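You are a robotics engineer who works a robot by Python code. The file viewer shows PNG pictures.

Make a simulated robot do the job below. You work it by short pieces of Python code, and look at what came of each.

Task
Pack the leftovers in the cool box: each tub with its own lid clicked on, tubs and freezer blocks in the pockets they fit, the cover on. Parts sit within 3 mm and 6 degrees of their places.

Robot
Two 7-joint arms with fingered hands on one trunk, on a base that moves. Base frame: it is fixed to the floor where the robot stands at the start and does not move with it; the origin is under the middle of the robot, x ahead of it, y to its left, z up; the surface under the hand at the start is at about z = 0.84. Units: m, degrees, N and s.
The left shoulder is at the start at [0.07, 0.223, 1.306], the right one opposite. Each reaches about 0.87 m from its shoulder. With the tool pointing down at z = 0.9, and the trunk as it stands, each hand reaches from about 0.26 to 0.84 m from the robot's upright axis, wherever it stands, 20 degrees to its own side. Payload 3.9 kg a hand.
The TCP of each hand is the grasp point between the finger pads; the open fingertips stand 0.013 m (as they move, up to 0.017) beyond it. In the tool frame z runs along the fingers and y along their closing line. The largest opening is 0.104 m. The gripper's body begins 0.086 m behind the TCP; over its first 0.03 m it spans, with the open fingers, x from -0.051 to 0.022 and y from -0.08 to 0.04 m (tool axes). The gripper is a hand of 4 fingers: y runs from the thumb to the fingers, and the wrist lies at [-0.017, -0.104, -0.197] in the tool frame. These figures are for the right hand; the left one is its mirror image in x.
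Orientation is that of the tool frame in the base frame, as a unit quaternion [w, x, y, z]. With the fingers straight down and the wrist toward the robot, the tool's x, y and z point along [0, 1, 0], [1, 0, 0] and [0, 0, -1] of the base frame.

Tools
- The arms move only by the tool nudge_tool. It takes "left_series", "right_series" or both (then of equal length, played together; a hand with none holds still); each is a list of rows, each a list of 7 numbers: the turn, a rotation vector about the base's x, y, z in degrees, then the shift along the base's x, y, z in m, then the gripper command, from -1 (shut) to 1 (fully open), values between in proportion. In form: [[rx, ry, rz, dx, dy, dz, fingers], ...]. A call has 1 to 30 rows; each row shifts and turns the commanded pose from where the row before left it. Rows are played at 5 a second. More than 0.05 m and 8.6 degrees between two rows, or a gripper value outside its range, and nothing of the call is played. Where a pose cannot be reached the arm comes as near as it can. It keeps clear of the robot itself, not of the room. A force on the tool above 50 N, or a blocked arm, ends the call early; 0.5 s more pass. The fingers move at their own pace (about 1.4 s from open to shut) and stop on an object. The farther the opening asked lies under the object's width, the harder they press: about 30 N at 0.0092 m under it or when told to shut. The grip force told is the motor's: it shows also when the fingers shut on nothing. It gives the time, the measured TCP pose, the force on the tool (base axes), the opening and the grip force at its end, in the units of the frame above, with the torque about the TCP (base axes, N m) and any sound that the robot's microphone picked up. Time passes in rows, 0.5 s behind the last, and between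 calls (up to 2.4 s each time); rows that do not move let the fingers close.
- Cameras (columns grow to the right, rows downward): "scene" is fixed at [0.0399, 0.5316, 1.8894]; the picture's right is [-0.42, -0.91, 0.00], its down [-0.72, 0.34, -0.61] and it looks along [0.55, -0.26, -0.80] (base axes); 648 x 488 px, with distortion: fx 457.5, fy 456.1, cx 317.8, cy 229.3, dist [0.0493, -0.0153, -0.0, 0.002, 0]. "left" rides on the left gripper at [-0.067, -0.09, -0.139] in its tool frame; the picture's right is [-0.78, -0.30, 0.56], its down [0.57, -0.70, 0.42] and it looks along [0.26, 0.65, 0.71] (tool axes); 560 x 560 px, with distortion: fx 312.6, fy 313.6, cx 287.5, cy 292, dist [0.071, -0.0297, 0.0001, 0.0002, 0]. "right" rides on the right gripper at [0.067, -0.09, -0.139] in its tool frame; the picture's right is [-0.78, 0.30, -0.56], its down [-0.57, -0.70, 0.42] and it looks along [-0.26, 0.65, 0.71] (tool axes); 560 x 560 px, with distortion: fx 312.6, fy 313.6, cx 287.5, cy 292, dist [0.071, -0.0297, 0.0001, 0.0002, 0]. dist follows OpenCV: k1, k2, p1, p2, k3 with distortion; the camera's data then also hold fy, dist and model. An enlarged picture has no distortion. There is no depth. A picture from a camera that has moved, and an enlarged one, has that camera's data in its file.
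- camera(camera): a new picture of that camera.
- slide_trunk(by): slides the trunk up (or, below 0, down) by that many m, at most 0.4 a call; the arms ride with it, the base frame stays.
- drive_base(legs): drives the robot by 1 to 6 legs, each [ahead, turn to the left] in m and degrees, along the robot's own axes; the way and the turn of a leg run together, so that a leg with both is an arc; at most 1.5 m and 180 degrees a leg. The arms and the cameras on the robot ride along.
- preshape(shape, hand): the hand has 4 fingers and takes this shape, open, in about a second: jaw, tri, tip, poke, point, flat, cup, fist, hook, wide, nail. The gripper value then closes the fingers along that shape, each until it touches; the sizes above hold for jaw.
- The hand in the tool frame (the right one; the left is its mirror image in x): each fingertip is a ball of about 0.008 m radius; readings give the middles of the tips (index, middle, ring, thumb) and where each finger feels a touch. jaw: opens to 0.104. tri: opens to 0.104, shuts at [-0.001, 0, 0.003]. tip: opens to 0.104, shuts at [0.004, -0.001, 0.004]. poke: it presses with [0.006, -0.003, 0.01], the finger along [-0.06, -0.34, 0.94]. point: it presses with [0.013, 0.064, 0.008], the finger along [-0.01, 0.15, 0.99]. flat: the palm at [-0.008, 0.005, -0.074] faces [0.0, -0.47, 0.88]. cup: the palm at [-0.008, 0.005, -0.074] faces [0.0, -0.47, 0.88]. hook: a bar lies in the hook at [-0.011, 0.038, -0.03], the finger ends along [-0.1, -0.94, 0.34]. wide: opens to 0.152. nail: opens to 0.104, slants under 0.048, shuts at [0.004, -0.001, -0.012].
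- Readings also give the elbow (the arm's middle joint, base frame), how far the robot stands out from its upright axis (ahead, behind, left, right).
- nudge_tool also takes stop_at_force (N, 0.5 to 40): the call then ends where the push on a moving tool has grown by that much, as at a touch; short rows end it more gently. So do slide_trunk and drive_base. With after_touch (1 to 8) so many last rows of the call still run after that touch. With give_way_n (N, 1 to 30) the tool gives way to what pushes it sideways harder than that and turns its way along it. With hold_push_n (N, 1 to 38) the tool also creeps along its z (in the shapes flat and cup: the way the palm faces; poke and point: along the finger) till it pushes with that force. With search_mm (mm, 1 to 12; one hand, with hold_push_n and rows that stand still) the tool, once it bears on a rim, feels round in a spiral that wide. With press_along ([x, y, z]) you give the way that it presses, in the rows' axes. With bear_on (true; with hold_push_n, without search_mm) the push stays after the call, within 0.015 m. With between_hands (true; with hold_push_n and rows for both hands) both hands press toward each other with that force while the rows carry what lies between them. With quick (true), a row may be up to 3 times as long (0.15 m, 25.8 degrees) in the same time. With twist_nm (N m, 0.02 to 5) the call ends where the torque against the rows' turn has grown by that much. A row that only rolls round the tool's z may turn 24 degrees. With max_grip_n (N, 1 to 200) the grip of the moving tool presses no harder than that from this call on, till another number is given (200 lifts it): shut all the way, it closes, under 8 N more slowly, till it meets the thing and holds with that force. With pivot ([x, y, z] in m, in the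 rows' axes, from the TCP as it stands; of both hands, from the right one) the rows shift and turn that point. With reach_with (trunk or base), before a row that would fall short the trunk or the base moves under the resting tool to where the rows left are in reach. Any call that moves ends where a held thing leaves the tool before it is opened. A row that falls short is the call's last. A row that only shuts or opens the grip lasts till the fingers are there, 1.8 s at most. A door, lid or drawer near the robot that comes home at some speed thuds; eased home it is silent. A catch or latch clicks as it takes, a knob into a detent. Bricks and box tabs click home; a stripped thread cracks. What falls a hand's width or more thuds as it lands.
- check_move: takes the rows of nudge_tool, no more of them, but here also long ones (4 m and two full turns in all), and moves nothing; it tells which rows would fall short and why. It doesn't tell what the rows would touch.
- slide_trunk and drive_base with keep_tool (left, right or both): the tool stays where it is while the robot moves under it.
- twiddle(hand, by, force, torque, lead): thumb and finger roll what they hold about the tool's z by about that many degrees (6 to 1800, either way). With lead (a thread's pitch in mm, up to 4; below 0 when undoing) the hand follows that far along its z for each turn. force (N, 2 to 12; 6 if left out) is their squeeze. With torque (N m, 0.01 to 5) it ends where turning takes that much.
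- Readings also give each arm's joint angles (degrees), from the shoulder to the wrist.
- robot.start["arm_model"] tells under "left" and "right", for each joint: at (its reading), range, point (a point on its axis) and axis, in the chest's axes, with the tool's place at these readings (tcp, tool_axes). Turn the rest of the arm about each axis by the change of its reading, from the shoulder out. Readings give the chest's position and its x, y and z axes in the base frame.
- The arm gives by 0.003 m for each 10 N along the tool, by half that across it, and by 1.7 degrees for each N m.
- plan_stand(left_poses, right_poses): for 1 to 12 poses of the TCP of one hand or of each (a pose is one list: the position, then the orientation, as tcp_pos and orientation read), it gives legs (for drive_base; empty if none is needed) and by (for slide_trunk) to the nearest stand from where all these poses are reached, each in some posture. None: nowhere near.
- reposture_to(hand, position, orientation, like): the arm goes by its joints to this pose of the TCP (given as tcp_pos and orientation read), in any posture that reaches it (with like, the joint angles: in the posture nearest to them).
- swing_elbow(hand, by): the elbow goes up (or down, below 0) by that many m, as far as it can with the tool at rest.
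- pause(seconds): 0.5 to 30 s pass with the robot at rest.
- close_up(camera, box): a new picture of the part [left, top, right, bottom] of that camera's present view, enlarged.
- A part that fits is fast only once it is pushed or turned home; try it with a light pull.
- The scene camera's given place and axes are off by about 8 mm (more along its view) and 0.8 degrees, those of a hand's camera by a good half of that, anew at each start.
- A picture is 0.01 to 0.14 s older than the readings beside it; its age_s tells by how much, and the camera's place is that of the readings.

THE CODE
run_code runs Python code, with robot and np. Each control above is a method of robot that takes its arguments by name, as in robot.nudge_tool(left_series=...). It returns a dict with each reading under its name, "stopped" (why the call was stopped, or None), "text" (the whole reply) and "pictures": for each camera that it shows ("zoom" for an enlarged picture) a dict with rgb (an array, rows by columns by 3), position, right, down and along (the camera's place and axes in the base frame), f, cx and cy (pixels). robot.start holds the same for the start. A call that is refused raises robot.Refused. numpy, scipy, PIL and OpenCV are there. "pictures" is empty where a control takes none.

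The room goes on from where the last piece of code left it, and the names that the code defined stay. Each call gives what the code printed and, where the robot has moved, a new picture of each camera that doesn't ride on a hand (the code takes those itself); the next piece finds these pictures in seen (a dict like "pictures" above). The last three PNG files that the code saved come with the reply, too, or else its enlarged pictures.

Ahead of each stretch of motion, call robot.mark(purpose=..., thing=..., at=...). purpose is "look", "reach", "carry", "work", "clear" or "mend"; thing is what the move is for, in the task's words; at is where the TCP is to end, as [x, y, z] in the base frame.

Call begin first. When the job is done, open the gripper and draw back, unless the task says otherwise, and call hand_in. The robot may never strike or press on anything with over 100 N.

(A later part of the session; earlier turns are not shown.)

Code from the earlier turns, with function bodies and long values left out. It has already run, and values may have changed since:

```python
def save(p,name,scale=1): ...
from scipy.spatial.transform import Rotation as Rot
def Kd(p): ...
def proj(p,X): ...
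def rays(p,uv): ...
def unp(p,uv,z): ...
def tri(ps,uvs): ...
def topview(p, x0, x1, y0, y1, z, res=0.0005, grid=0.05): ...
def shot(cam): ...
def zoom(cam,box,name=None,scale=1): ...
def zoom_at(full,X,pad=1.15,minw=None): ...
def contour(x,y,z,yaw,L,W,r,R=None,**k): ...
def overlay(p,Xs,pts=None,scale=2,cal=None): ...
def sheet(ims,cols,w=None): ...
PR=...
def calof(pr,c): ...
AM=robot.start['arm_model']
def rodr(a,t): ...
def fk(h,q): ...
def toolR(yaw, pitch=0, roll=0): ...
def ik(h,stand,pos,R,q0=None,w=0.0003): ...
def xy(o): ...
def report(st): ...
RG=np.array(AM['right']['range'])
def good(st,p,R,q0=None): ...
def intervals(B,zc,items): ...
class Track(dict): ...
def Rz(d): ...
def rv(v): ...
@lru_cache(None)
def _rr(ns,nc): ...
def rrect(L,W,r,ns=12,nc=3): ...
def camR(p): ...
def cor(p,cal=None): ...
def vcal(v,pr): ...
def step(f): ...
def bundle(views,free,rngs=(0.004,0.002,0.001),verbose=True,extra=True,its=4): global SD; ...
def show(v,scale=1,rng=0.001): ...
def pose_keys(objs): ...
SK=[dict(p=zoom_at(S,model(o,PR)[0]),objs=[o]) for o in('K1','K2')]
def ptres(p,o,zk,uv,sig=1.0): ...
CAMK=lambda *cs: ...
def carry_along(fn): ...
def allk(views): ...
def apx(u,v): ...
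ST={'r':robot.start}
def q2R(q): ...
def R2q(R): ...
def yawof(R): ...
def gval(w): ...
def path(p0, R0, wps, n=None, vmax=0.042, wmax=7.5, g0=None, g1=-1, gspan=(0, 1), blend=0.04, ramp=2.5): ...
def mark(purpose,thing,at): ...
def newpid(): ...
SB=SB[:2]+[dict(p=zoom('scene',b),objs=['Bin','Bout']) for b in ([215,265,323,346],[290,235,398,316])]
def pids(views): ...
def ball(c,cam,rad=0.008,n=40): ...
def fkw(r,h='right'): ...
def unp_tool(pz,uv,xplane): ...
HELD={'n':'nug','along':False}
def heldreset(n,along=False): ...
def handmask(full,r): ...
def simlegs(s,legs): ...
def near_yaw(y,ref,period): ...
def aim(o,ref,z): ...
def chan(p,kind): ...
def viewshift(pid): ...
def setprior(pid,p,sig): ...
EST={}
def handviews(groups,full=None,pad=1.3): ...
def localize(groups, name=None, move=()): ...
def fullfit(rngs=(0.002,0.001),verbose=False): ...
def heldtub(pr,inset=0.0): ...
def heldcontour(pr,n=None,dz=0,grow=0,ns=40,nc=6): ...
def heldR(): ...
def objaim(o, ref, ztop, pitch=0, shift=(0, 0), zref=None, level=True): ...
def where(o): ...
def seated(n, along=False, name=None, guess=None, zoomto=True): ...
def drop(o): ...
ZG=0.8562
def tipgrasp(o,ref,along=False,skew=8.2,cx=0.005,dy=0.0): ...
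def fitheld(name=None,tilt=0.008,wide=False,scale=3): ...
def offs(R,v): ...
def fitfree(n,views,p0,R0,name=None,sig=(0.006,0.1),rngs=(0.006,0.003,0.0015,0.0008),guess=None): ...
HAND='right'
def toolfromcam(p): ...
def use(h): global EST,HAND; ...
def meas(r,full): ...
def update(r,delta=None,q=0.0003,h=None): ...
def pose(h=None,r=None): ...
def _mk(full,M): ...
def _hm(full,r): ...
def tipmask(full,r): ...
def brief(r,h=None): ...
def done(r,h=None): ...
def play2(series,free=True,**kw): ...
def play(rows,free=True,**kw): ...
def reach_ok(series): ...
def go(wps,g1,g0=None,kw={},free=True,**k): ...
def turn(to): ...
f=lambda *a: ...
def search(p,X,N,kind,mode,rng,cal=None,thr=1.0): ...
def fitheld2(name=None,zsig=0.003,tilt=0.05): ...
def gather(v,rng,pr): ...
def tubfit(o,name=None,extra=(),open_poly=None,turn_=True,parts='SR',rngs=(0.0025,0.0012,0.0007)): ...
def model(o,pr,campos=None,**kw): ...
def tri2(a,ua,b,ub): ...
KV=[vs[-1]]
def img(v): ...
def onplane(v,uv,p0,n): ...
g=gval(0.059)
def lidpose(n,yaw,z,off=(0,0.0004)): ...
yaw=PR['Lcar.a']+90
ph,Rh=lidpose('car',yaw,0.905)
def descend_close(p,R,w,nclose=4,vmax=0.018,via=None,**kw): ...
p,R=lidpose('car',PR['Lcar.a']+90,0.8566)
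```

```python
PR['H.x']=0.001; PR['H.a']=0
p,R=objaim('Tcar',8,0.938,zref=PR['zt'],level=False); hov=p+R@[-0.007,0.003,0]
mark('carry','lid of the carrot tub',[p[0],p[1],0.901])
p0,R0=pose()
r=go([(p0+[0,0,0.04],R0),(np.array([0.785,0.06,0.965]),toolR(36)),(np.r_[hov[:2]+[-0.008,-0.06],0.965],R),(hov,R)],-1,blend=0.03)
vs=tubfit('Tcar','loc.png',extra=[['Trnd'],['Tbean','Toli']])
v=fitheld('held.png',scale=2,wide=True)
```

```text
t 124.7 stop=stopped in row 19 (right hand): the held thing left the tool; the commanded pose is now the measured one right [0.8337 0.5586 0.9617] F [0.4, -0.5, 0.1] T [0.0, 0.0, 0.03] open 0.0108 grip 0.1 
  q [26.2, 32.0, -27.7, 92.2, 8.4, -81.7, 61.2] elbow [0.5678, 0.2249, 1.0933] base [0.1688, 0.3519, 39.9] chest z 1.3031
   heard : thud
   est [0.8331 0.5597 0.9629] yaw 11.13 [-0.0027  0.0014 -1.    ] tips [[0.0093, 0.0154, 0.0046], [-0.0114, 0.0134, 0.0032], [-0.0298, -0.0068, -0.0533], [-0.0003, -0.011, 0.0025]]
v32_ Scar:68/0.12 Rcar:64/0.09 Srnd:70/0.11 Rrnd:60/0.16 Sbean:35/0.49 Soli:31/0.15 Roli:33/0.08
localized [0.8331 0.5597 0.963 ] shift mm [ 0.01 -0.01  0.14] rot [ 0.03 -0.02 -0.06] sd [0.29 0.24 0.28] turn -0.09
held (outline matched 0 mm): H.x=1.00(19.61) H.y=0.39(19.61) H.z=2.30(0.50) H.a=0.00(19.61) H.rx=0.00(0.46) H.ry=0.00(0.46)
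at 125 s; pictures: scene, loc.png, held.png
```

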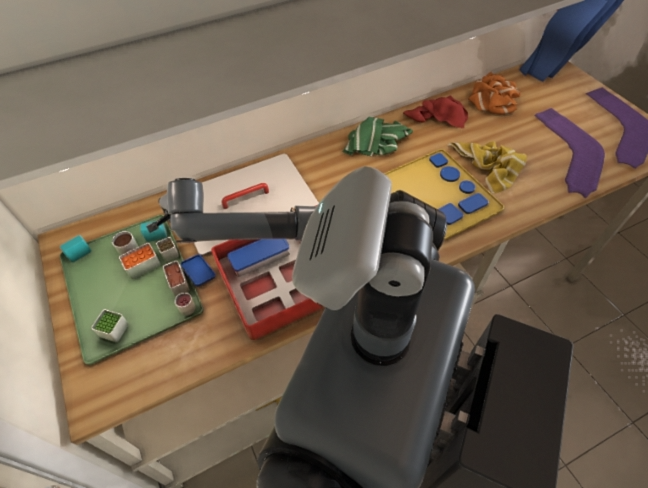

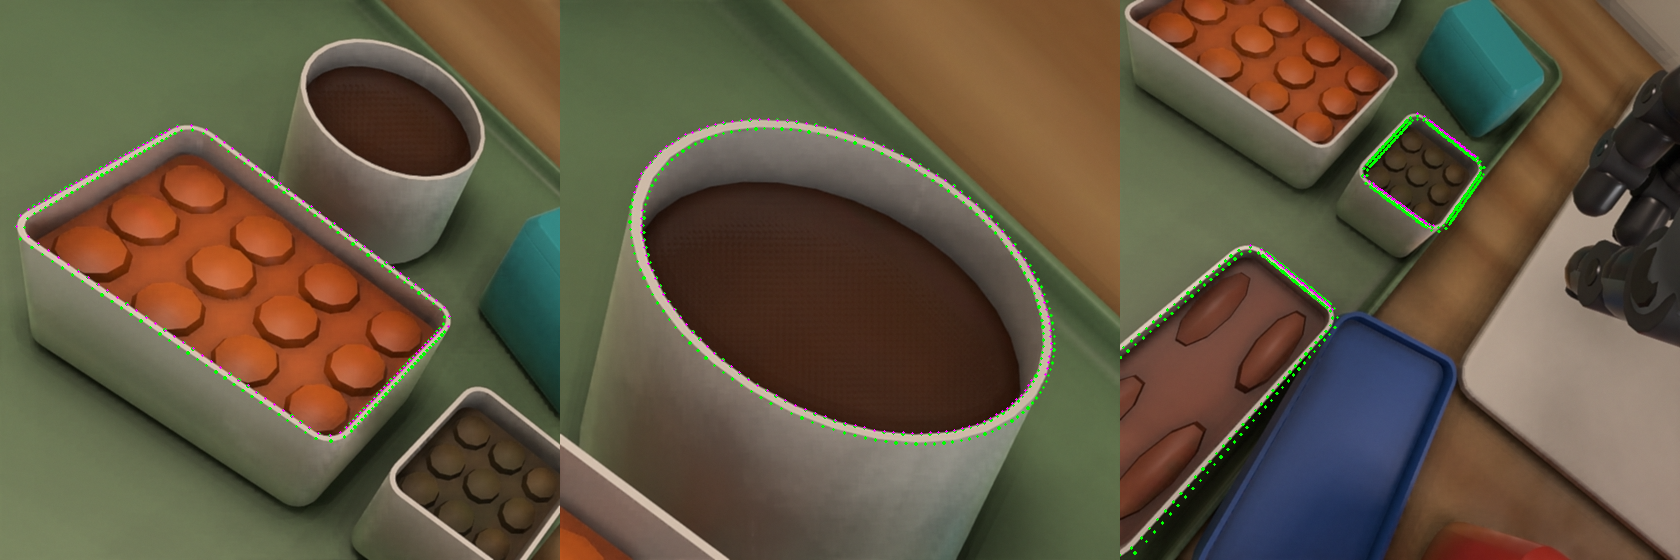

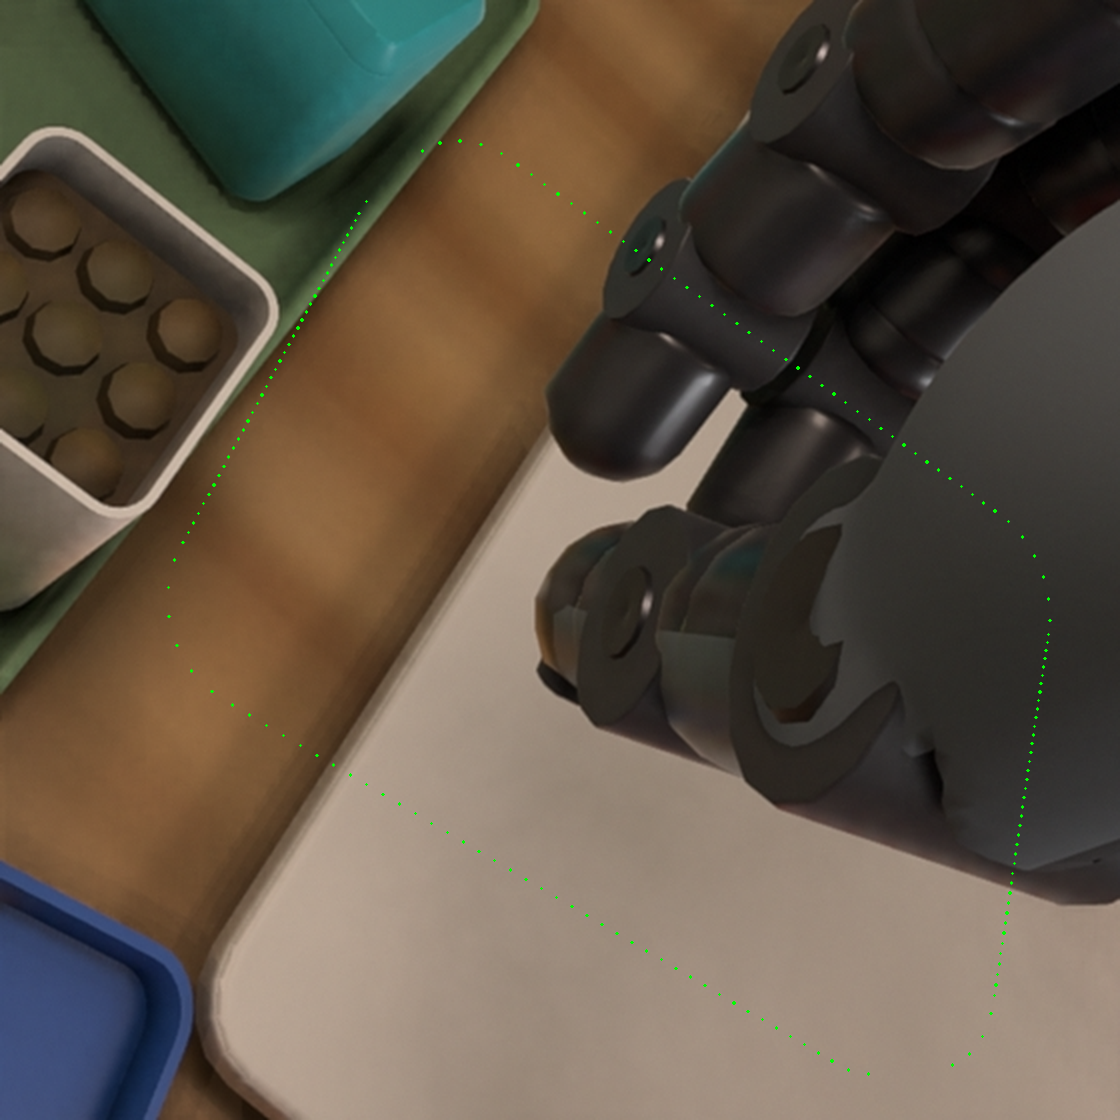

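```python
HELD['n']=None
S4=shot('scene'); X=np.array([[x,y,z] for x in(0.66,0.81) for y in(0.49,0.65) for z in(0.845,0.9)])
zs=zoom_at(S4,X,1.0); save(zs,'s.png',2)
X=np.array([[x,y,0.85] for x in(0.68,0.80) for y in(0.51,0.61)])
zh=zoom_at(EST['full'],X,1.1); save(zh,'h.png',2); save(EST['full'],'f.png',2)
```

```text
at 125 s; pictures: s.png, h.png, f.png
```

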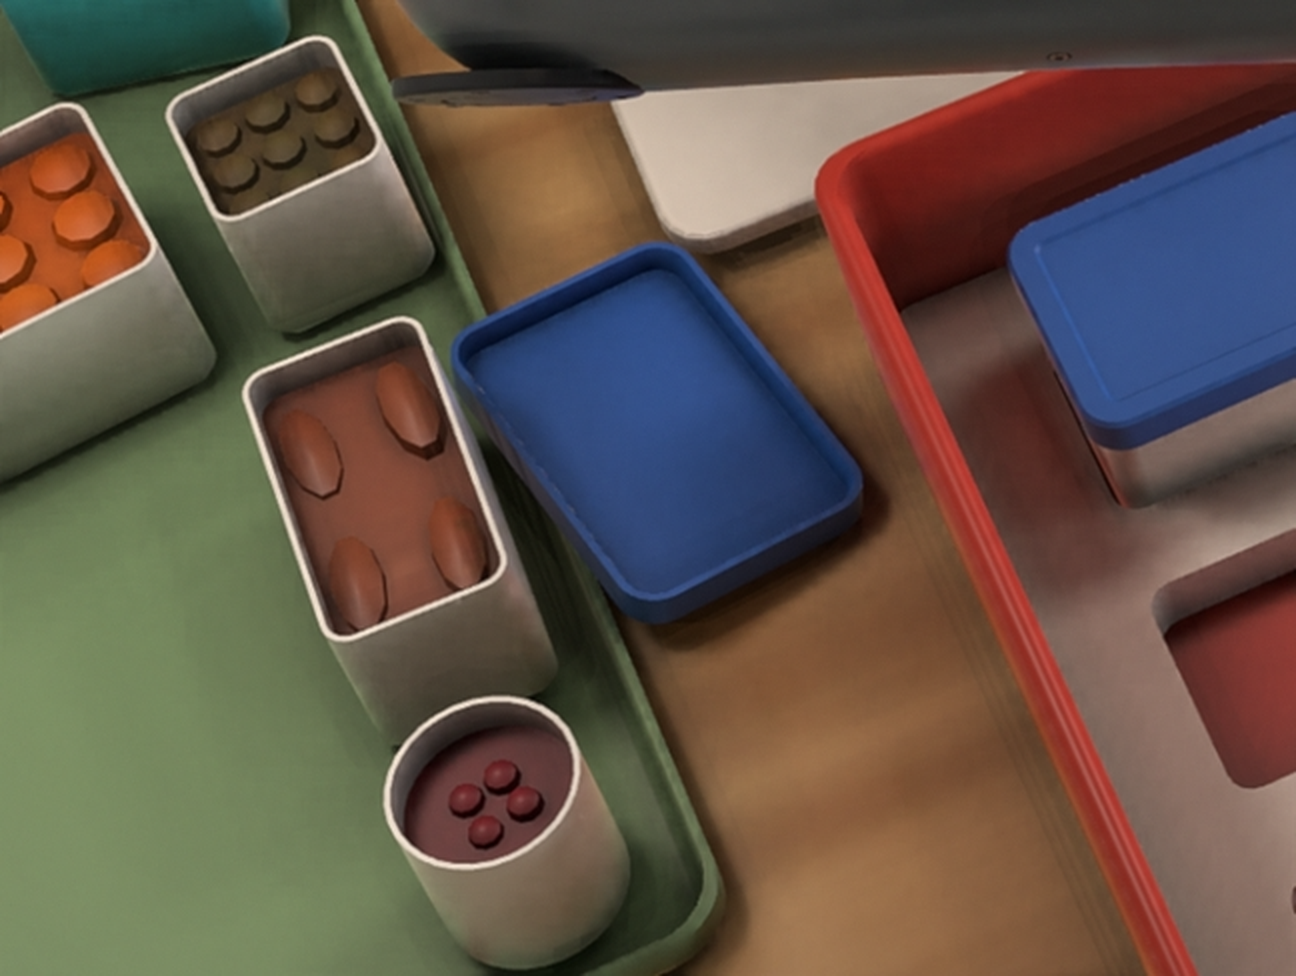

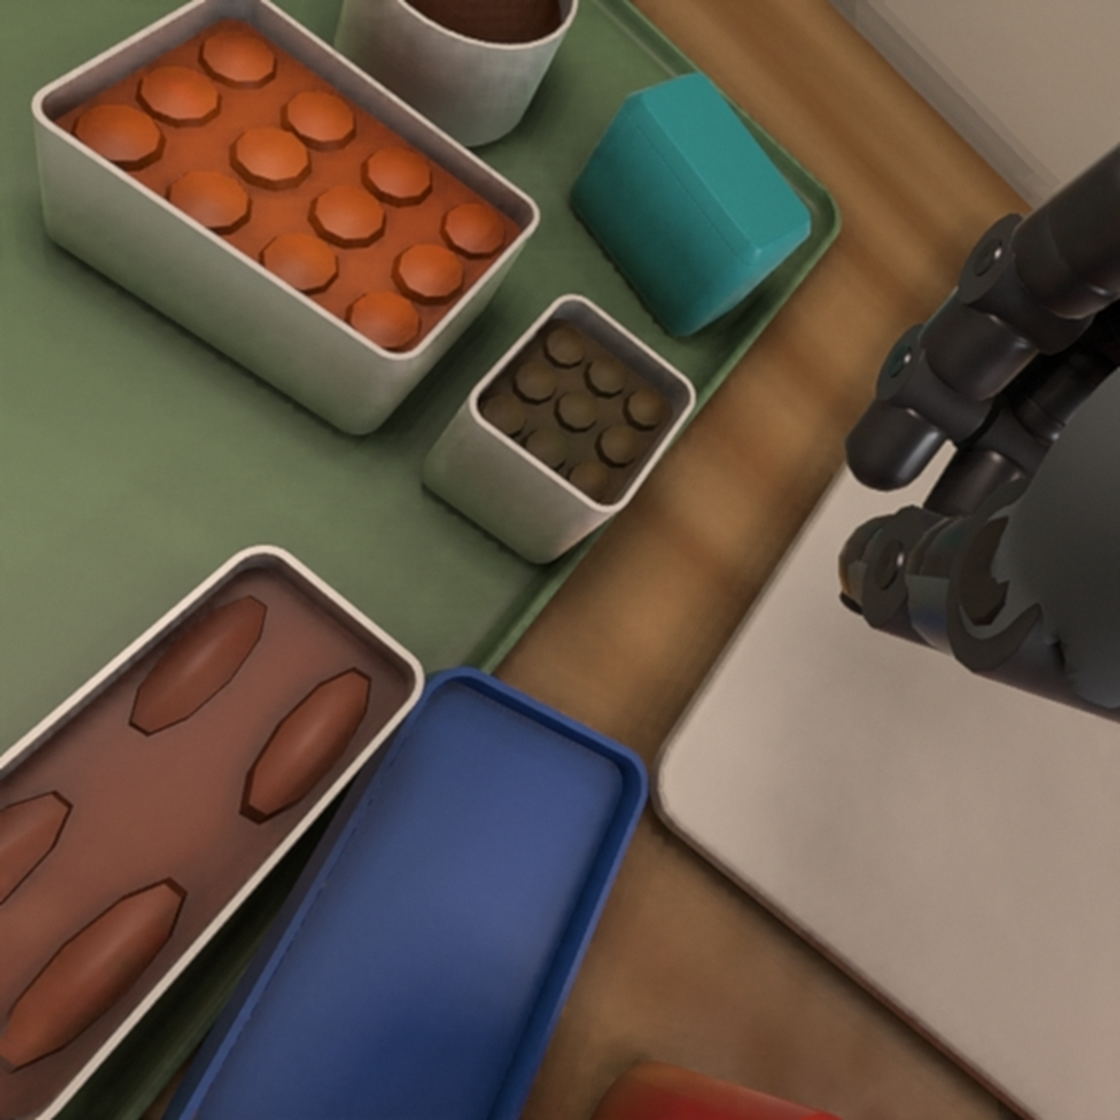

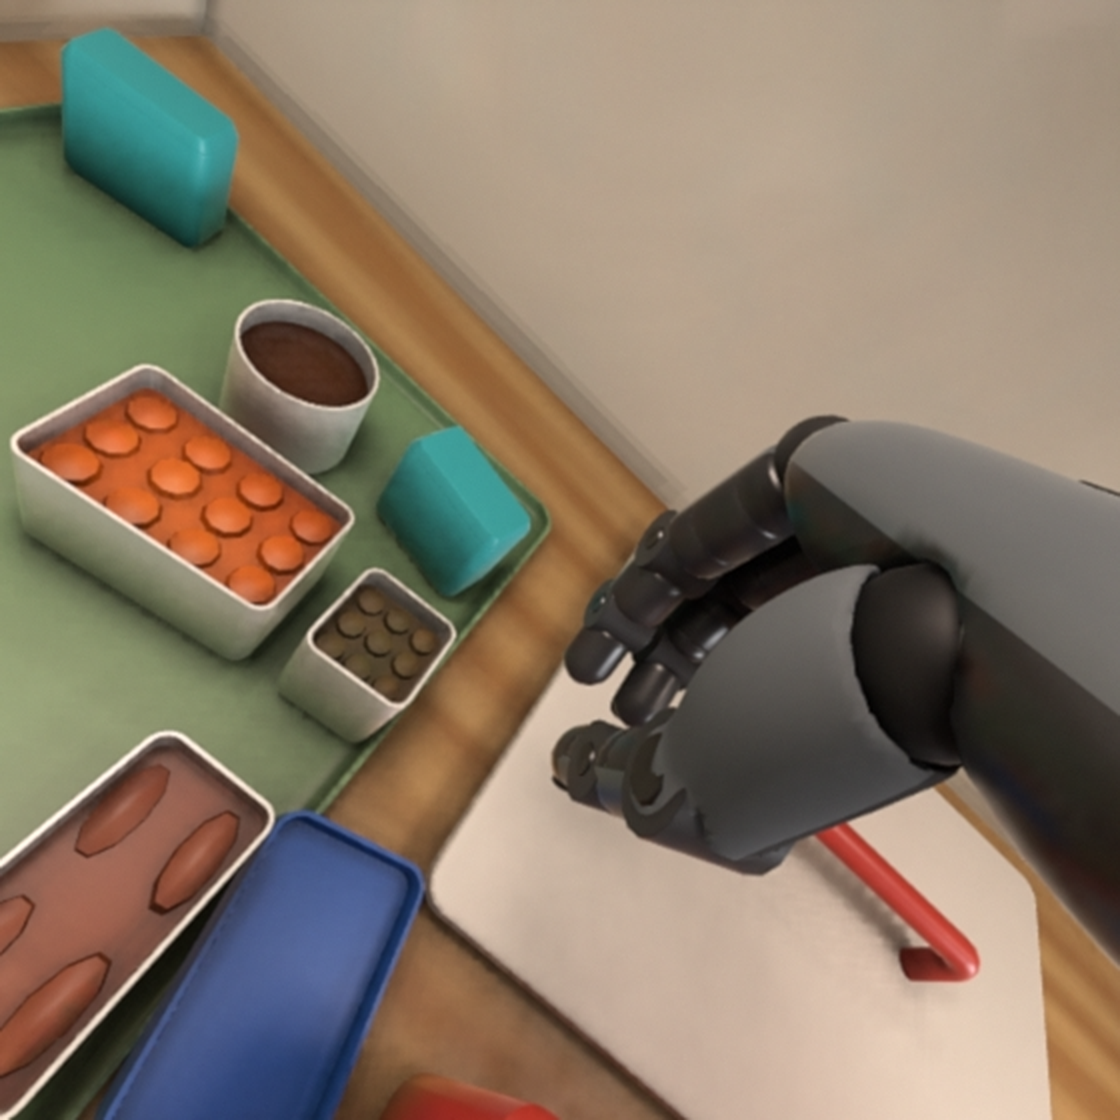

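```python
print([ (v['objs']) for v in SK], [(v['objs']) for v in SB])
def grp(names): return [k for x in names for k in ([c+x[1:] for c in 'SRU'] if x[0]=='T' else [x])]
G=[['Tcar'],['Trnd'],['Tbean'],['Toli'],['K1'],['K2'],['Trs'],['Tpea']]
hv=handviews([grp(g) for g in G[:6]],pad=1.3); pid=hv[0]['pid']
sv=[dict(p=zoom_at(S4,np.concatenate([model(o,PR)[0] for o in grp(g)]),1.5),objs=grp(g)) for g in G]
old={o:(PR[o+'.x'],PR[o+'.y'],PR[o+'.a']) for g in G for o in g}
TV=hv+sv
bundle([v for v in TV if v['objs'][0][0]!='K'],pose_keys([g[0] for g in G if g[0][0]=='T'])+CAMK(pid),rngs=(0.003,0.0015,0.0008),extra=False)
for o in old: print(o,np.round([(PR[o+'.x']-old[o][0])*1000,(PR[o+'.y']-old[o][1])*1000,PR[o+'.a']-old[o][2]],2))
print(viewshift(pid)*1000,calof(PR,pid)[:3]*57.3)
save(sheet([show(v) for v in hv],3),'hv.png'); save(sheet([show(v) for v in sv[:6]],3),'sv.png')
```

```text
[['K1'], ['K2']] [['Bin', 'Bout'], ['Bin', 'Bout'], ['Bin', 'Bout'], ['Bin', 'Bout']]
v33_ Scar:68/0.08 Rcar:64/0.02 Ucar:41/0.02 Srnd:70/0.09 Rrnd:60/0.04 Urnd:38/0.21 Sbean:84/0.04 Soli:96/0.07 Roli:35/0.01 Uoli:41/0.04
scene Scar:66/0.06 Rcar:36/0.03 Ucar:44/0.66 Srnd:66/0.09 Rrnd:63/0.05 Urnd:26/0.51 Sbean:66/0.05 Rbean:66/0.06 Ubean:23/0.38 Soli:36/0.21 Roli:36/0.06 Uoli:43/0.54 Srs:66/0.04 Rrs:63/0.03 Urs:65/0.05 Spea:66/0.08 Rpea:66/0.03 Upea:72/0.07
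Tcar [0.01 0.06 0.16]
Trnd [0.17 0.11 0.  ]
Tbean [-0.11  0.5  -0.3 ]
Toli [ 0.14  0.99 -0.51]
K1 [0. 0. 0.]
K2 [0. 0. 0.]
Trs [-0.08  0.1   0.  ]
Tpea [-0.01  0.14 -0.07]
[-0.4986 -0.397  -0.2943] [ 0.0335 -0.0359 -0.0136]
at 125 s; pictures: hv.png, sv.png
```

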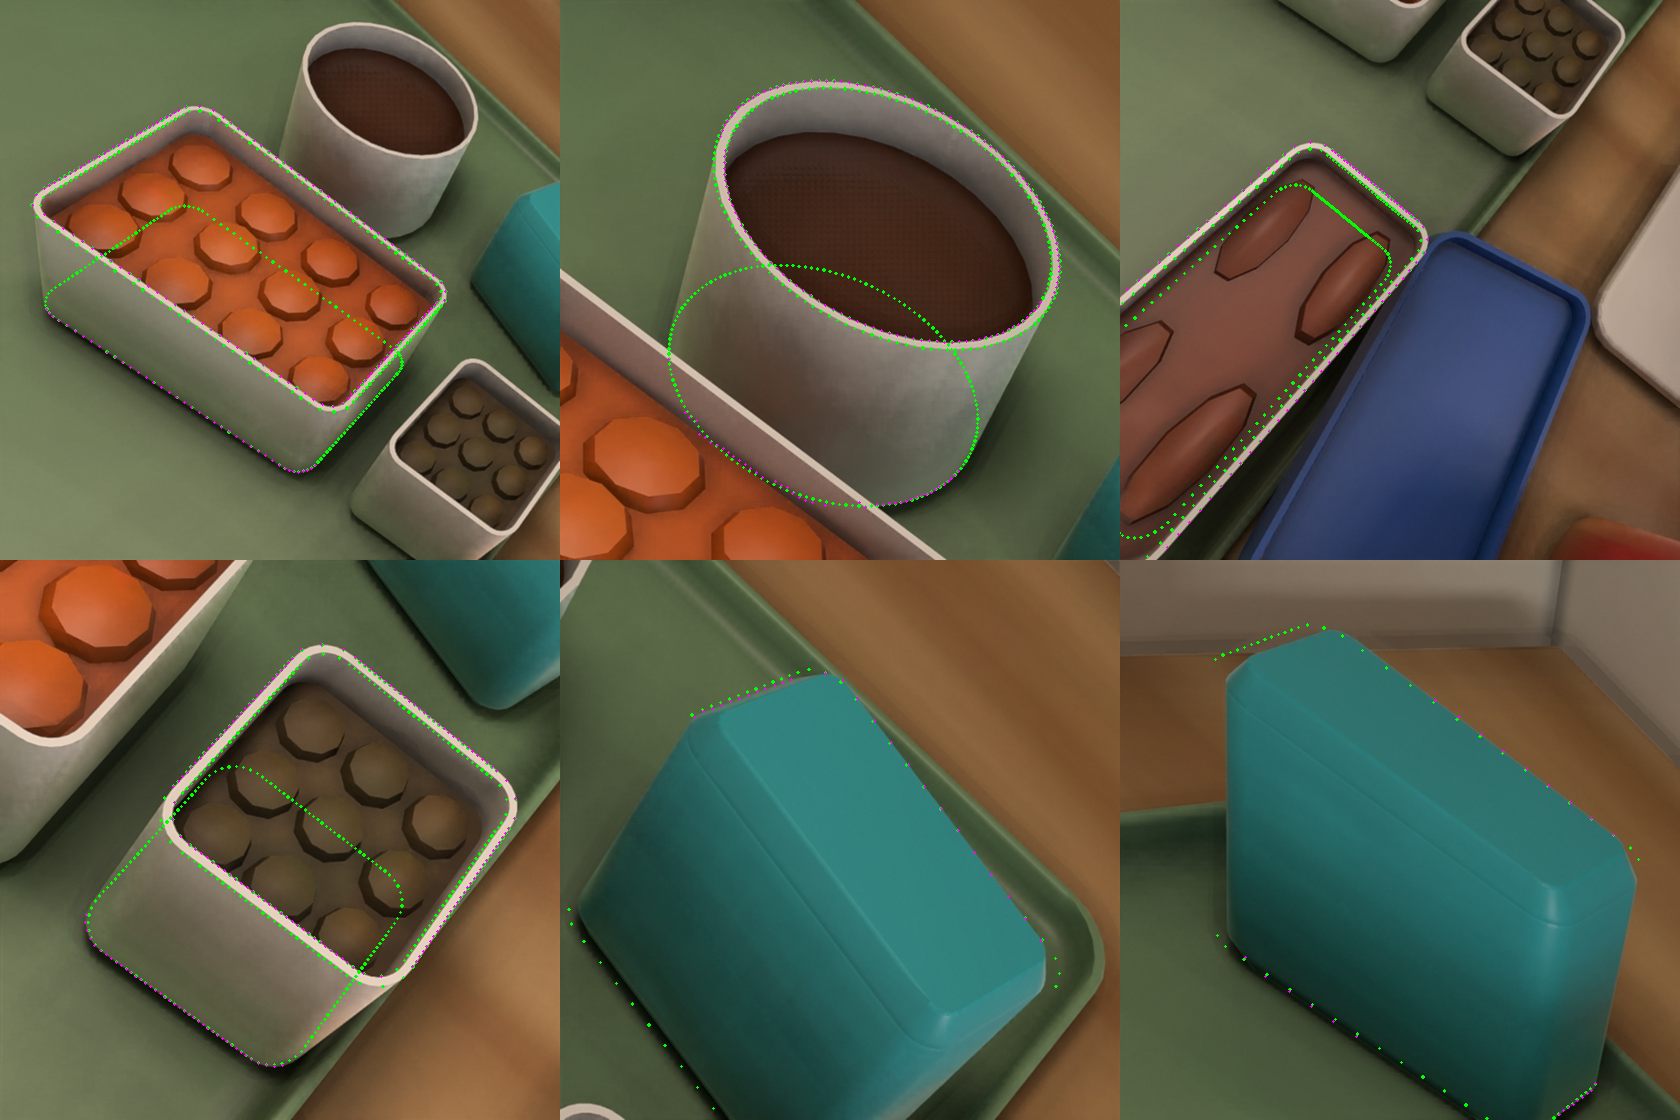

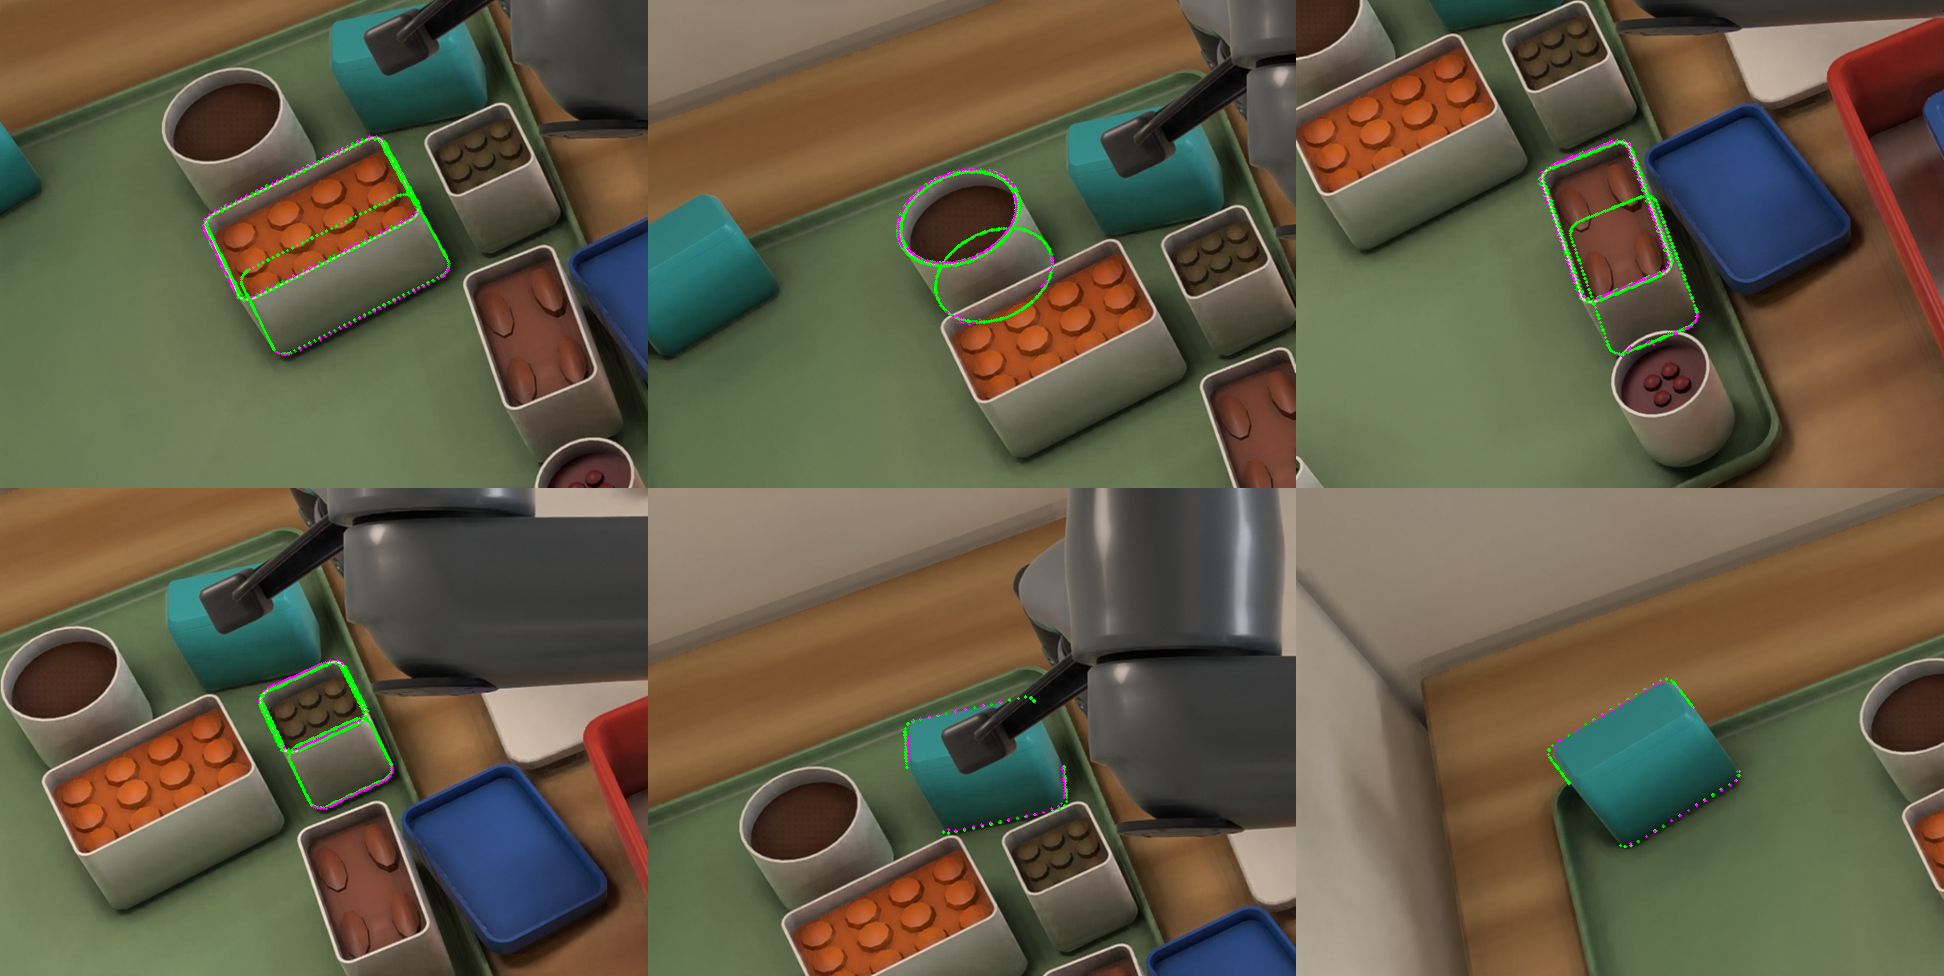

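```python
KV+=hv[4:6]; KS=[sv[5]]
# rough corners of the skirt's upper edge
cs=np.array([[458,345],[660,243],[862,485],[648,600]])/2
for zc_,c in zip((0.864,0.852,0.850,0.860),cs): print(unp(cor(zs),c,zc_))
C=np.array([unp(cor(zs),c,zc_)[0] for zc_,c in zip((0.864,0.852,0.850,0.860),cs)])
ex=(C[0]+C[1]-C[2]-C[3]); ex/=np.linalg.norm(ex); ey=C[0]+C[3]-C[1]-C[2]; ey-=ex*(ey@ex); ey/=np.linalg.norm(ey); R0=np.c_[ex,ey,np.cross(ex,ey)]
p0=C.mean(0)-R0[:,2]*0.0097
views=[dict(p=zs,objs=['H'],w=2),dict(p=zh,objs=['H'],pid=pid,w=2)]
pf,Rf=fitfree('car',views,p0,R0,'fit.png',sig=(0.006,0.15))
pf,Rf=fitfree('car',views,pf,Rf,'fit.png',sig=(0.006,0.15),rngs=(0.002,0.001,0.0007))
print(pf,'\n',Rf)
for sx in(1,-1):
    for sy in (1,-1): print(sx,sy,pf+Rf@[sx*0.0442,sy*0.0296,0],pf+Rf@[sx*0.0442,sy*0.0296,0.0097])
```

```text
[[0.7935 0.599  0.864 ]]
[[0.809  0.5502 0.852 ]]
[[0.7275 0.5284 0.85  ]]
[[0.7134 0.5796 0.86  ]]
scene H:133/0.06
v33_ H:123/0.12
sd [np.float64(0.18), np.float64(0.18), np.float64(0.41), np.float64(0.17), np.float64(0.25), np.float64(0.28)]
scene H:129/0.05
v33_ H:122/0.11
sd [np.float64(0.18), np.float64(0.23), np.float64(0.37), np.float64(0.18), np.float64(0.25), np.float64(0.27)]
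[0.7595 0.5663 0.8534] 
 [[ 0.9705 -0.2319  0.0656]
 [ 0.2401  0.9082 -0.3427]
 [ 0.0198  0.3484  0.9372]]
1 1 [0.7956 0.6038 0.8646] [0.7962 0.6005 0.8737]
1 -1 [0.8093 0.55   0.8439] [0.8099 0.5467 0.853 ]
-1 1 [0.7098 0.5825 0.8628] [0.7104 0.5792 0.8719]
-1 -1 [0.7235 0.5288 0.8422] [0.7242 0.5255 0.8513]
at 125 s; pictures: fit.png
```

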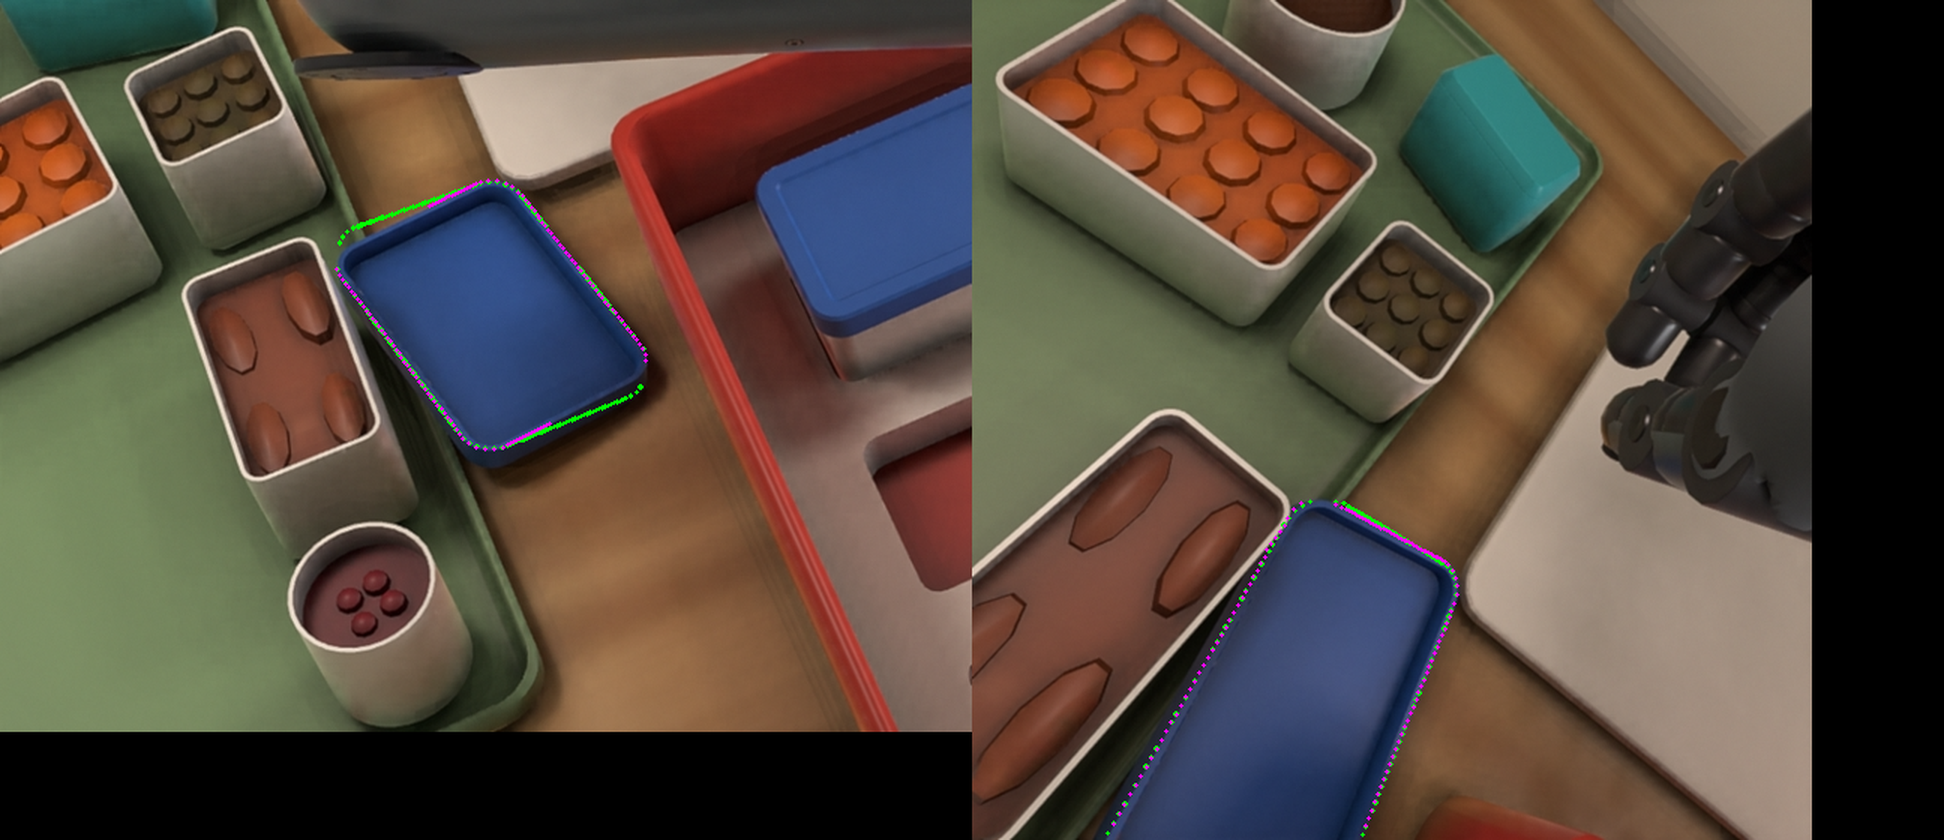

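```python
import io,contextlib
def scorefree(n,views,p,R):
    keep={k:PR[k] for k in PR if k.startswith('H.')}; kh=dict(HELD); HELD.update(n=n,along=False,tub=False,pose=(p,R)); PR.update({k:0 for k in keep}); sc=0
    for v in views:
        for o,m,nn_,ok,mp,pos in gather(v,0.001,PR):
            X=model(o,PR,pos)[0]; e=((proj(cor(v['p'],vcal(v,PR)),X)-m)*nn_).sum(1)*mp; w=np.minimum(np.linalg.norm(np.roll(X,1,0)-X,axis=1),0.004); sc+=(w*np.exp(-(e/0.0003)**2))[ok].sum()
    PR.update(keep); HELD.clear(); HELD.update(kh); return sc
res=[]
for tilt in (0,6,12):
    for ty in (-4,0):
        Rg=Rz(13)@Rot.from_euler('xy',[tilt,ty],degrees=True).as_matrix(); zc_=0.841+0.0296*np.sin(np.radians(tilt))+0.044*abs(np.sin(np.radians(ty)))
        pg=unp(cor(zs),np.array([655,420])/2,zc_+0.0097)[0]-Rg[:,2]*0.0097
        with contextlib.redirect_stdout(io.StringIO()): a,b=fitfree('car',views,pg,Rg,sig=(0.006,0.15),rngs=(0.004,0.002,0.001,0.0007))
        res.append((scorefree('car',views,a,b),a,b)); print(tilt,ty,round(res[-1][0],3),a,b[:,2])
_,pf,Rf=max(res,key=lambda t:t[0]); pf,Rf=fitfree('car',views,pf,Rf,'fit.png',sig=(0.006,0.15),rngs=(0.001,0.0007))
print(pf,'\n',Rf)
for sx in(1,-1):
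    for sy in (1,-1): print(sx,sy,pf+Rf@[sx*0.0442,sy*0.0296,0],pf+Rf@[sx*0.0442,sy*0.0296,0.0097])
```

```text
0 -4 0.297 [0.7606 0.5665 0.8481] [-0.0029 -0.1867  0.9824]
0 0 0.297 [0.7606 0.5665 0.8481] [-0.0029 -0.1867  0.9824]
6 -4 0.297 [0.7606 0.5665 0.8481] [-0.0029 -0.187   0.9824]
6 0 0.297 [0.7606 0.5665 0.8481] [-0.0029 -0.1869  0.9824]
12 -4 0.297 [0.7606 0.5665 0.8481] [-0.0029 -0.1872  0.9823]
12 0 0.297 [0.7606 0.5665 0.8481] [-0.0029 -0.1872  0.9823]
scene H:136/0.10
v33_ H:100/0.06
sd [np.float64(0.1), np.float64(0.1), np.float64(0.21), np.float64(0.14), np.float64(0.35), np.float64(0.19)]
[0.7606 0.5665 0.8481] 
 [[ 0.9695 -0.245  -0.0029]
 [ 0.2401  0.9525 -0.1871]
 [ 0.0486  0.1807  0.9823]]
1 1 [0.7962 0.6053 0.8556] [0.7961 0.6035 0.8651]
1 -1 [0.8107 0.5489 0.8449] [0.8106 0.5471 0.8544]
-1 1 [0.7105 0.584  0.8513] [0.7104 0.5822 0.8608]
-1 -1 [0.725  0.5276 0.8406] [0.7249 0.5258 0.8501]
at 125 s; pictures: fit.png
```

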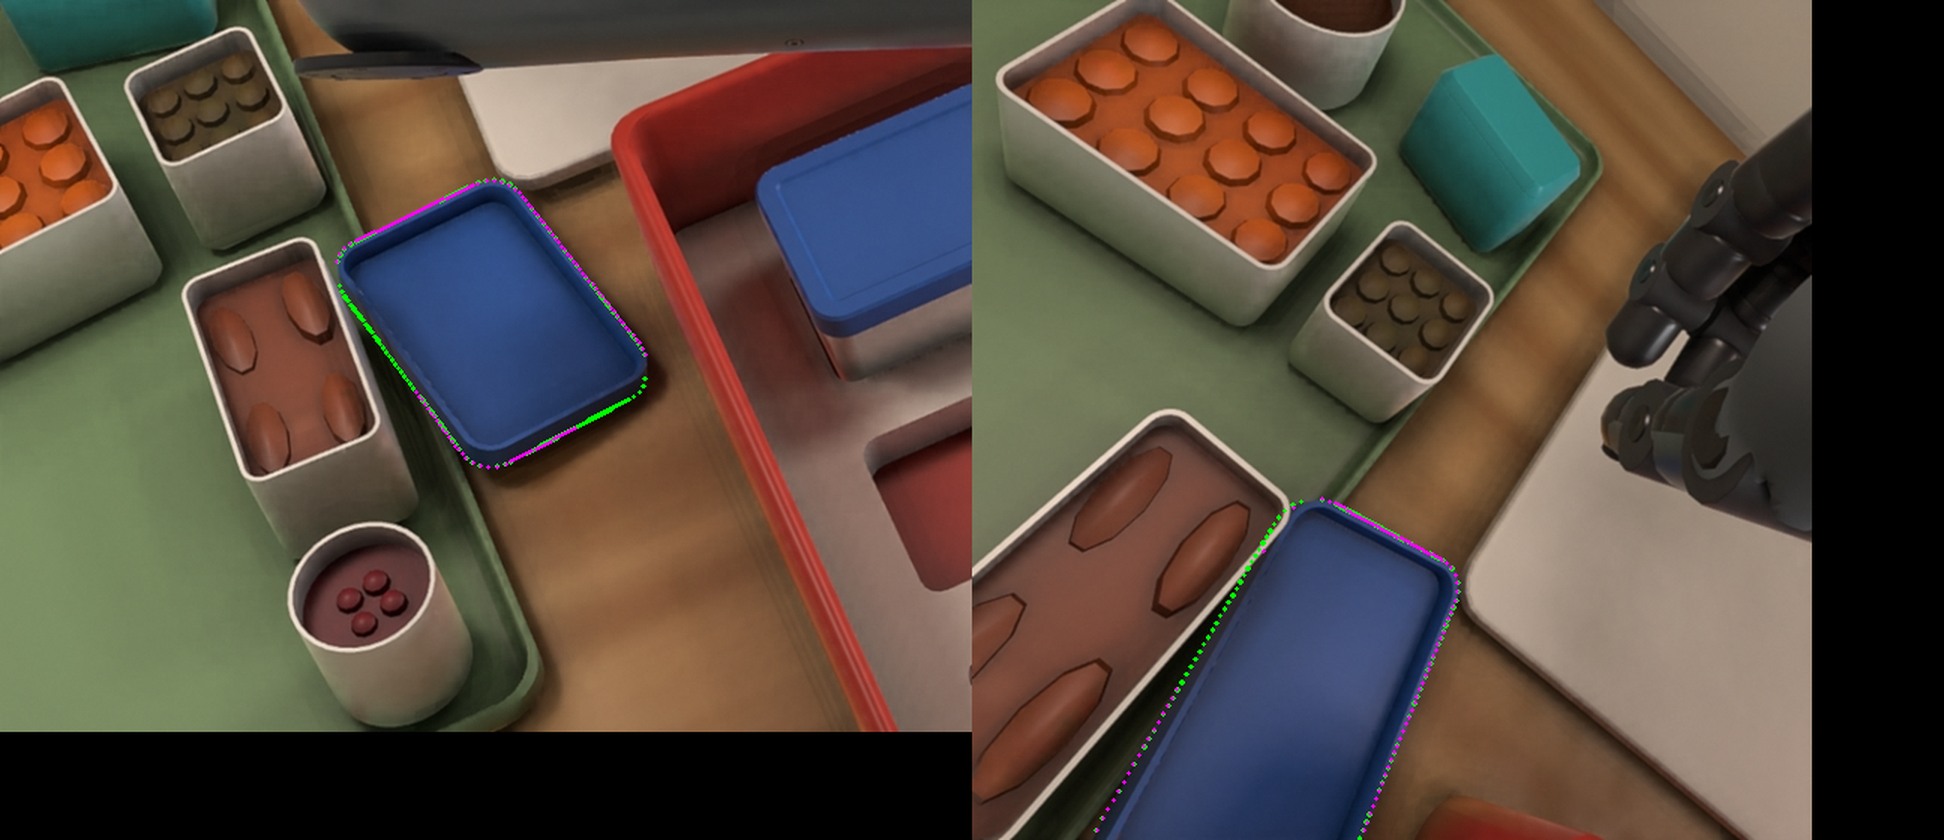

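```python
vh=dict(p=zh,pid=pid); up=np.array([0,0,1.])
print(onplane(vh,[(492,672),(572,555),(700,392),(830,240)],np.array([0,0,0.851]),up))
print(onplane(dict(p=zs),[(385,90),(492,315),(620,615),(715,860)],np.array([0,0,0.851]),up))
st=(0.1688,0.3519,39.9,1.303); C40=Rz(st[2])
def W(x,y,z): return C40@[x,y,0]+[st[0],st[1],z]
RGL=np.array(AM['left']['range']); print(RGL.T)
qL0,e,_=ik('left',st,[0.7606,0.5656,0.856],toolR(14),[34,37,-21,70,30,-60,-20],w=0.001); print('left pick',qL0.round(),e)
qR0,e,_=ik('right',st,[0.835,0.69,0.94],toolR(8),ST['r']['right_joint angles'],w=0.001); print('right over tub',qR0.round(),e)
def frame(z,yref,spin):
    z=z/np.linalg.norm(z); y=yref-z*(yref@z); y/=np.linalg.norm(y); y=Rot.from_rotvec(np.radians(spin)*z).apply(y); return np.c_[np.cross(y,z),y,z]
out=[]
for X in ((0.5,0.0,1.05),(0.5,-0.08,1.05),(0.56,-0.05,1.05),(0.56,-0.05,1.10)):
  for az in (70,90):
    for el in (0,-20,-35):
      zr_=C40@[np.cos(np.radians(az))*np.cos(np.radians(el)),np.sin(np.radians(az))*np.cos(np.radians(el)),np.sin(np.radians(el))]
      for spin in (-90,-60,-45,-30,0,30,45,60,90):
        Rr=frame(zr_,C40[:,0],spin)
        qr,er,pr2=ik('right',st,W(*X),Rr,qR0,w=0.001); mr=np.minimum(qr-RG[:,0],RG[:,1]-qr).min()
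        if er>0.003 or mr<8: continue
        for s in (1,-1):
            yl=s*Rr[:,0]; zl=-Rr[:,2]; Rl=np.c_[np.cross(yl,zl),yl,zl]
            if yl@C40[:,0]<-0.2: continue
            ql,e2,pl2=ik('left',st,W(*X),Rl,qL0,w=0.001); ml=np.minimum(ql-RGL[:,0],RGL[:,1]-ql).min()
            if e2>0.003 or ml<8: continue
            out.append((np.abs(qr-qR0).sum()+np.abs(ql-qL0).sum(),X,az,el,spin,s,qr.round(),ql.round(),pr2[[3,5],2].round(2),pl2[[3,5],2].round(2),pl2[:,1].max().round(2)))
out.sort(key=lambda t:t[0])
for o in out[:14]: print(*[round(o[0])]+list(o[1:]))
```

```text
[[0.8028 0.5916 0.851 ]
 [0.8351 0.5954 0.851 ]
 [0.8961 0.5986 0.851 ]
 [0.9787 0.5999 0.851 ]]
[[0.8806 0.5961 0.851 ]
 [0.8076 0.5906 0.851 ]
 [0.7184 0.5866 0.851 ]
 [0.6514 0.5854 0.851 ]]
[[ -66.  -23. -147.    2. -164. -115. -172.]
 [ 170.  147.  147.  144.  164.  115.  172.]]
left pick [ 65.  -5. -90.  47.  35. -43.  66.] 4.3521434724806147e-05
right over tub [ 56.  31. -64.  66.  28. -72.  86.] 1.1648225302447932e-05
382 (0.56, -0.05, 1.1) 90 -35 30 1 [ 24.  44. -29. 124.  46. -68. 101.] [ 36.   7. -61.  47.  38.  89.  65.] [1.12 1.24] [1.08 0.91] 0.73
388 (0.56, -0.05, 1.05) 90 -20 30 1 [ 11.  34. -23. 119.  50. -55.  89.] [ 36.  12. -64.  46.  32.  83.  63.] [1.07 1.15] [1.08 0.89] 0.76
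389 (0.56, -0.05, 1.05) 90 -35 45 1 [ 26.  43. -35. 120.  47. -72. 113.] [ 35.   6. -66.  42.  44.  87.  76.] [1.12 1.21] [1.07 0.87] 0.72
398 (0.5, -0.08, 1.05) 90 -35 30 1 [  4.  37. -22. 133.  38. -70.  91.] [ 31.   3. -67.  44.  37.  95.  59.] [1.07 1.19] [1.06 0.86] 0.67
406 (0.5, 0.0, 1.05) 90 -35 30 1 [ 11.  27. -33. 129.  25. -74.  97.] [ 23.  11. -55.  54.  26.  92.  67.] [1.05 1.19] [1.04 0.86] 0.73
407 (0.56, -0.05, 1.05) 90 -20 45 1 [ 16.  37. -25. 118.  53. -64. 104.] [ 30.  18. -62.  61.  33.  69.  71.] [1.08 1.18] [1.07 0.9 ] 0.75
415 (0.56, -0.05, 1.1) 90 -35 45 1 [ 33.  49. -34. 123.  54. -74. 118.] [ 31.  13. -60.  62.  40.  75.  72.] [1.15 1.26] [1.06 0.92] 0.72
419 (0.56, -0.05, 1.1) 90 -20 30 1 [ 15.  36. -21. 123.  52. -60.  94.] [ 32.  18. -58.  63.  29.  72.  62.] [1.08 1.2 ] [1.07 0.94] 0.76
419 (0.56, -0.05, 1.1) 70 -20 30 1 [  4.  19. -24. 128.  16. -62. 102.] [ 51.   8. -82.  30.  44. 100.  77.] [1.03 1.19] [1.12 0.94] 0.8
423 (0.56, -0.05, 1.05) 90 -35 60 1 [ 35.  48. -40. 118.  57. -77. 128.] [ 30.  14. -64.  59.  43.  71.  83.] [1.15 1.23] [1.06 0.88] 0.71
423 (0.56, -0.05, 1.1) 70 -35 60 1 [ 25.  29. -30. 125.  28. -94. 132.] [ 39.  13. -66.  50.  36.  81.  97.] [1.08 1.27] [1.09 0.92] 0.76
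424 (0.5, -0.08, 1.05) 90 -35 45 1 [ 12.  44. -26. 132.  44. -77. 110.] [ 26.   9. -65.  59.  37.  80.  68.] [1.1  1.21] [1.05 0.87] 0.66
428 (0.56, -0.05, 1.05) 70 -20 60 1 [  9.  17. -23. 123.  24. -78. 123.] [ 40.  17. -72.  47.  31.  77.  97.] [1.03 1.19] [1.09 0.91] 0.8
428 (0.56, -0.05, 1.1) 70 -20 45 1 [  9.  17. -22. 128.  20. -75. 114.] [ 42.  16. -66.  49.  28.  81.  88.] [1.03 1.22] [1.1  0.95] 0.8
at 125 s; pictures: none, as the robot has not moved
```

```python
use('right'); pl,Rl=pose('left'); pr_,Rr=pose('right')
RP=toolR(12,2.8,6); print(RP[:,2],-Rf[:,2])
mid=pf+Rf[:,2]*0.00485; PP=mid-RP[:,0]*0.005-RP[:,2]*0.005; print('pick',PP)
hovL=PP-RP[:,2]*0.055
wl=[(np.array([0.27,0.76,0.84]),toolR(27)),(np.array([0.41,0.73,0.95]),toolR(17)),(np.array([0.72,0.57,0.96]),RP),(hovL,RP)]
rl,_=path(pl,Rl,wl,g0=gval(0.074),g1=gval(0.098),gspan=(0.3,0.8))
RW=toolR(25,0,40); print(RW[:,2])
wr=[(np.array([0.80,0.42,0.99]),toolR(17,0,15)),(np.array([0.75,0.29,1.04]),RW)]
rr,_=path(pr_,Rr,wr,n=12,g0=gval(0.02),g1=gval(0.072)); rr+=[[0,0,0,0,0,0,gval(0.072)]]*(len(rl)-12)
print(len(rl),reach_ok({'left':rl,'right':rr}))
```

```text
[ 0.0258  0.1123 -0.9933] [ 0.0029  0.1871 -0.9823]
pick [0.7615 0.5601 0.8573]
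[-0.2717  0.5826 -0.766 ]
23 True
at 125 s; pictures: scene
```

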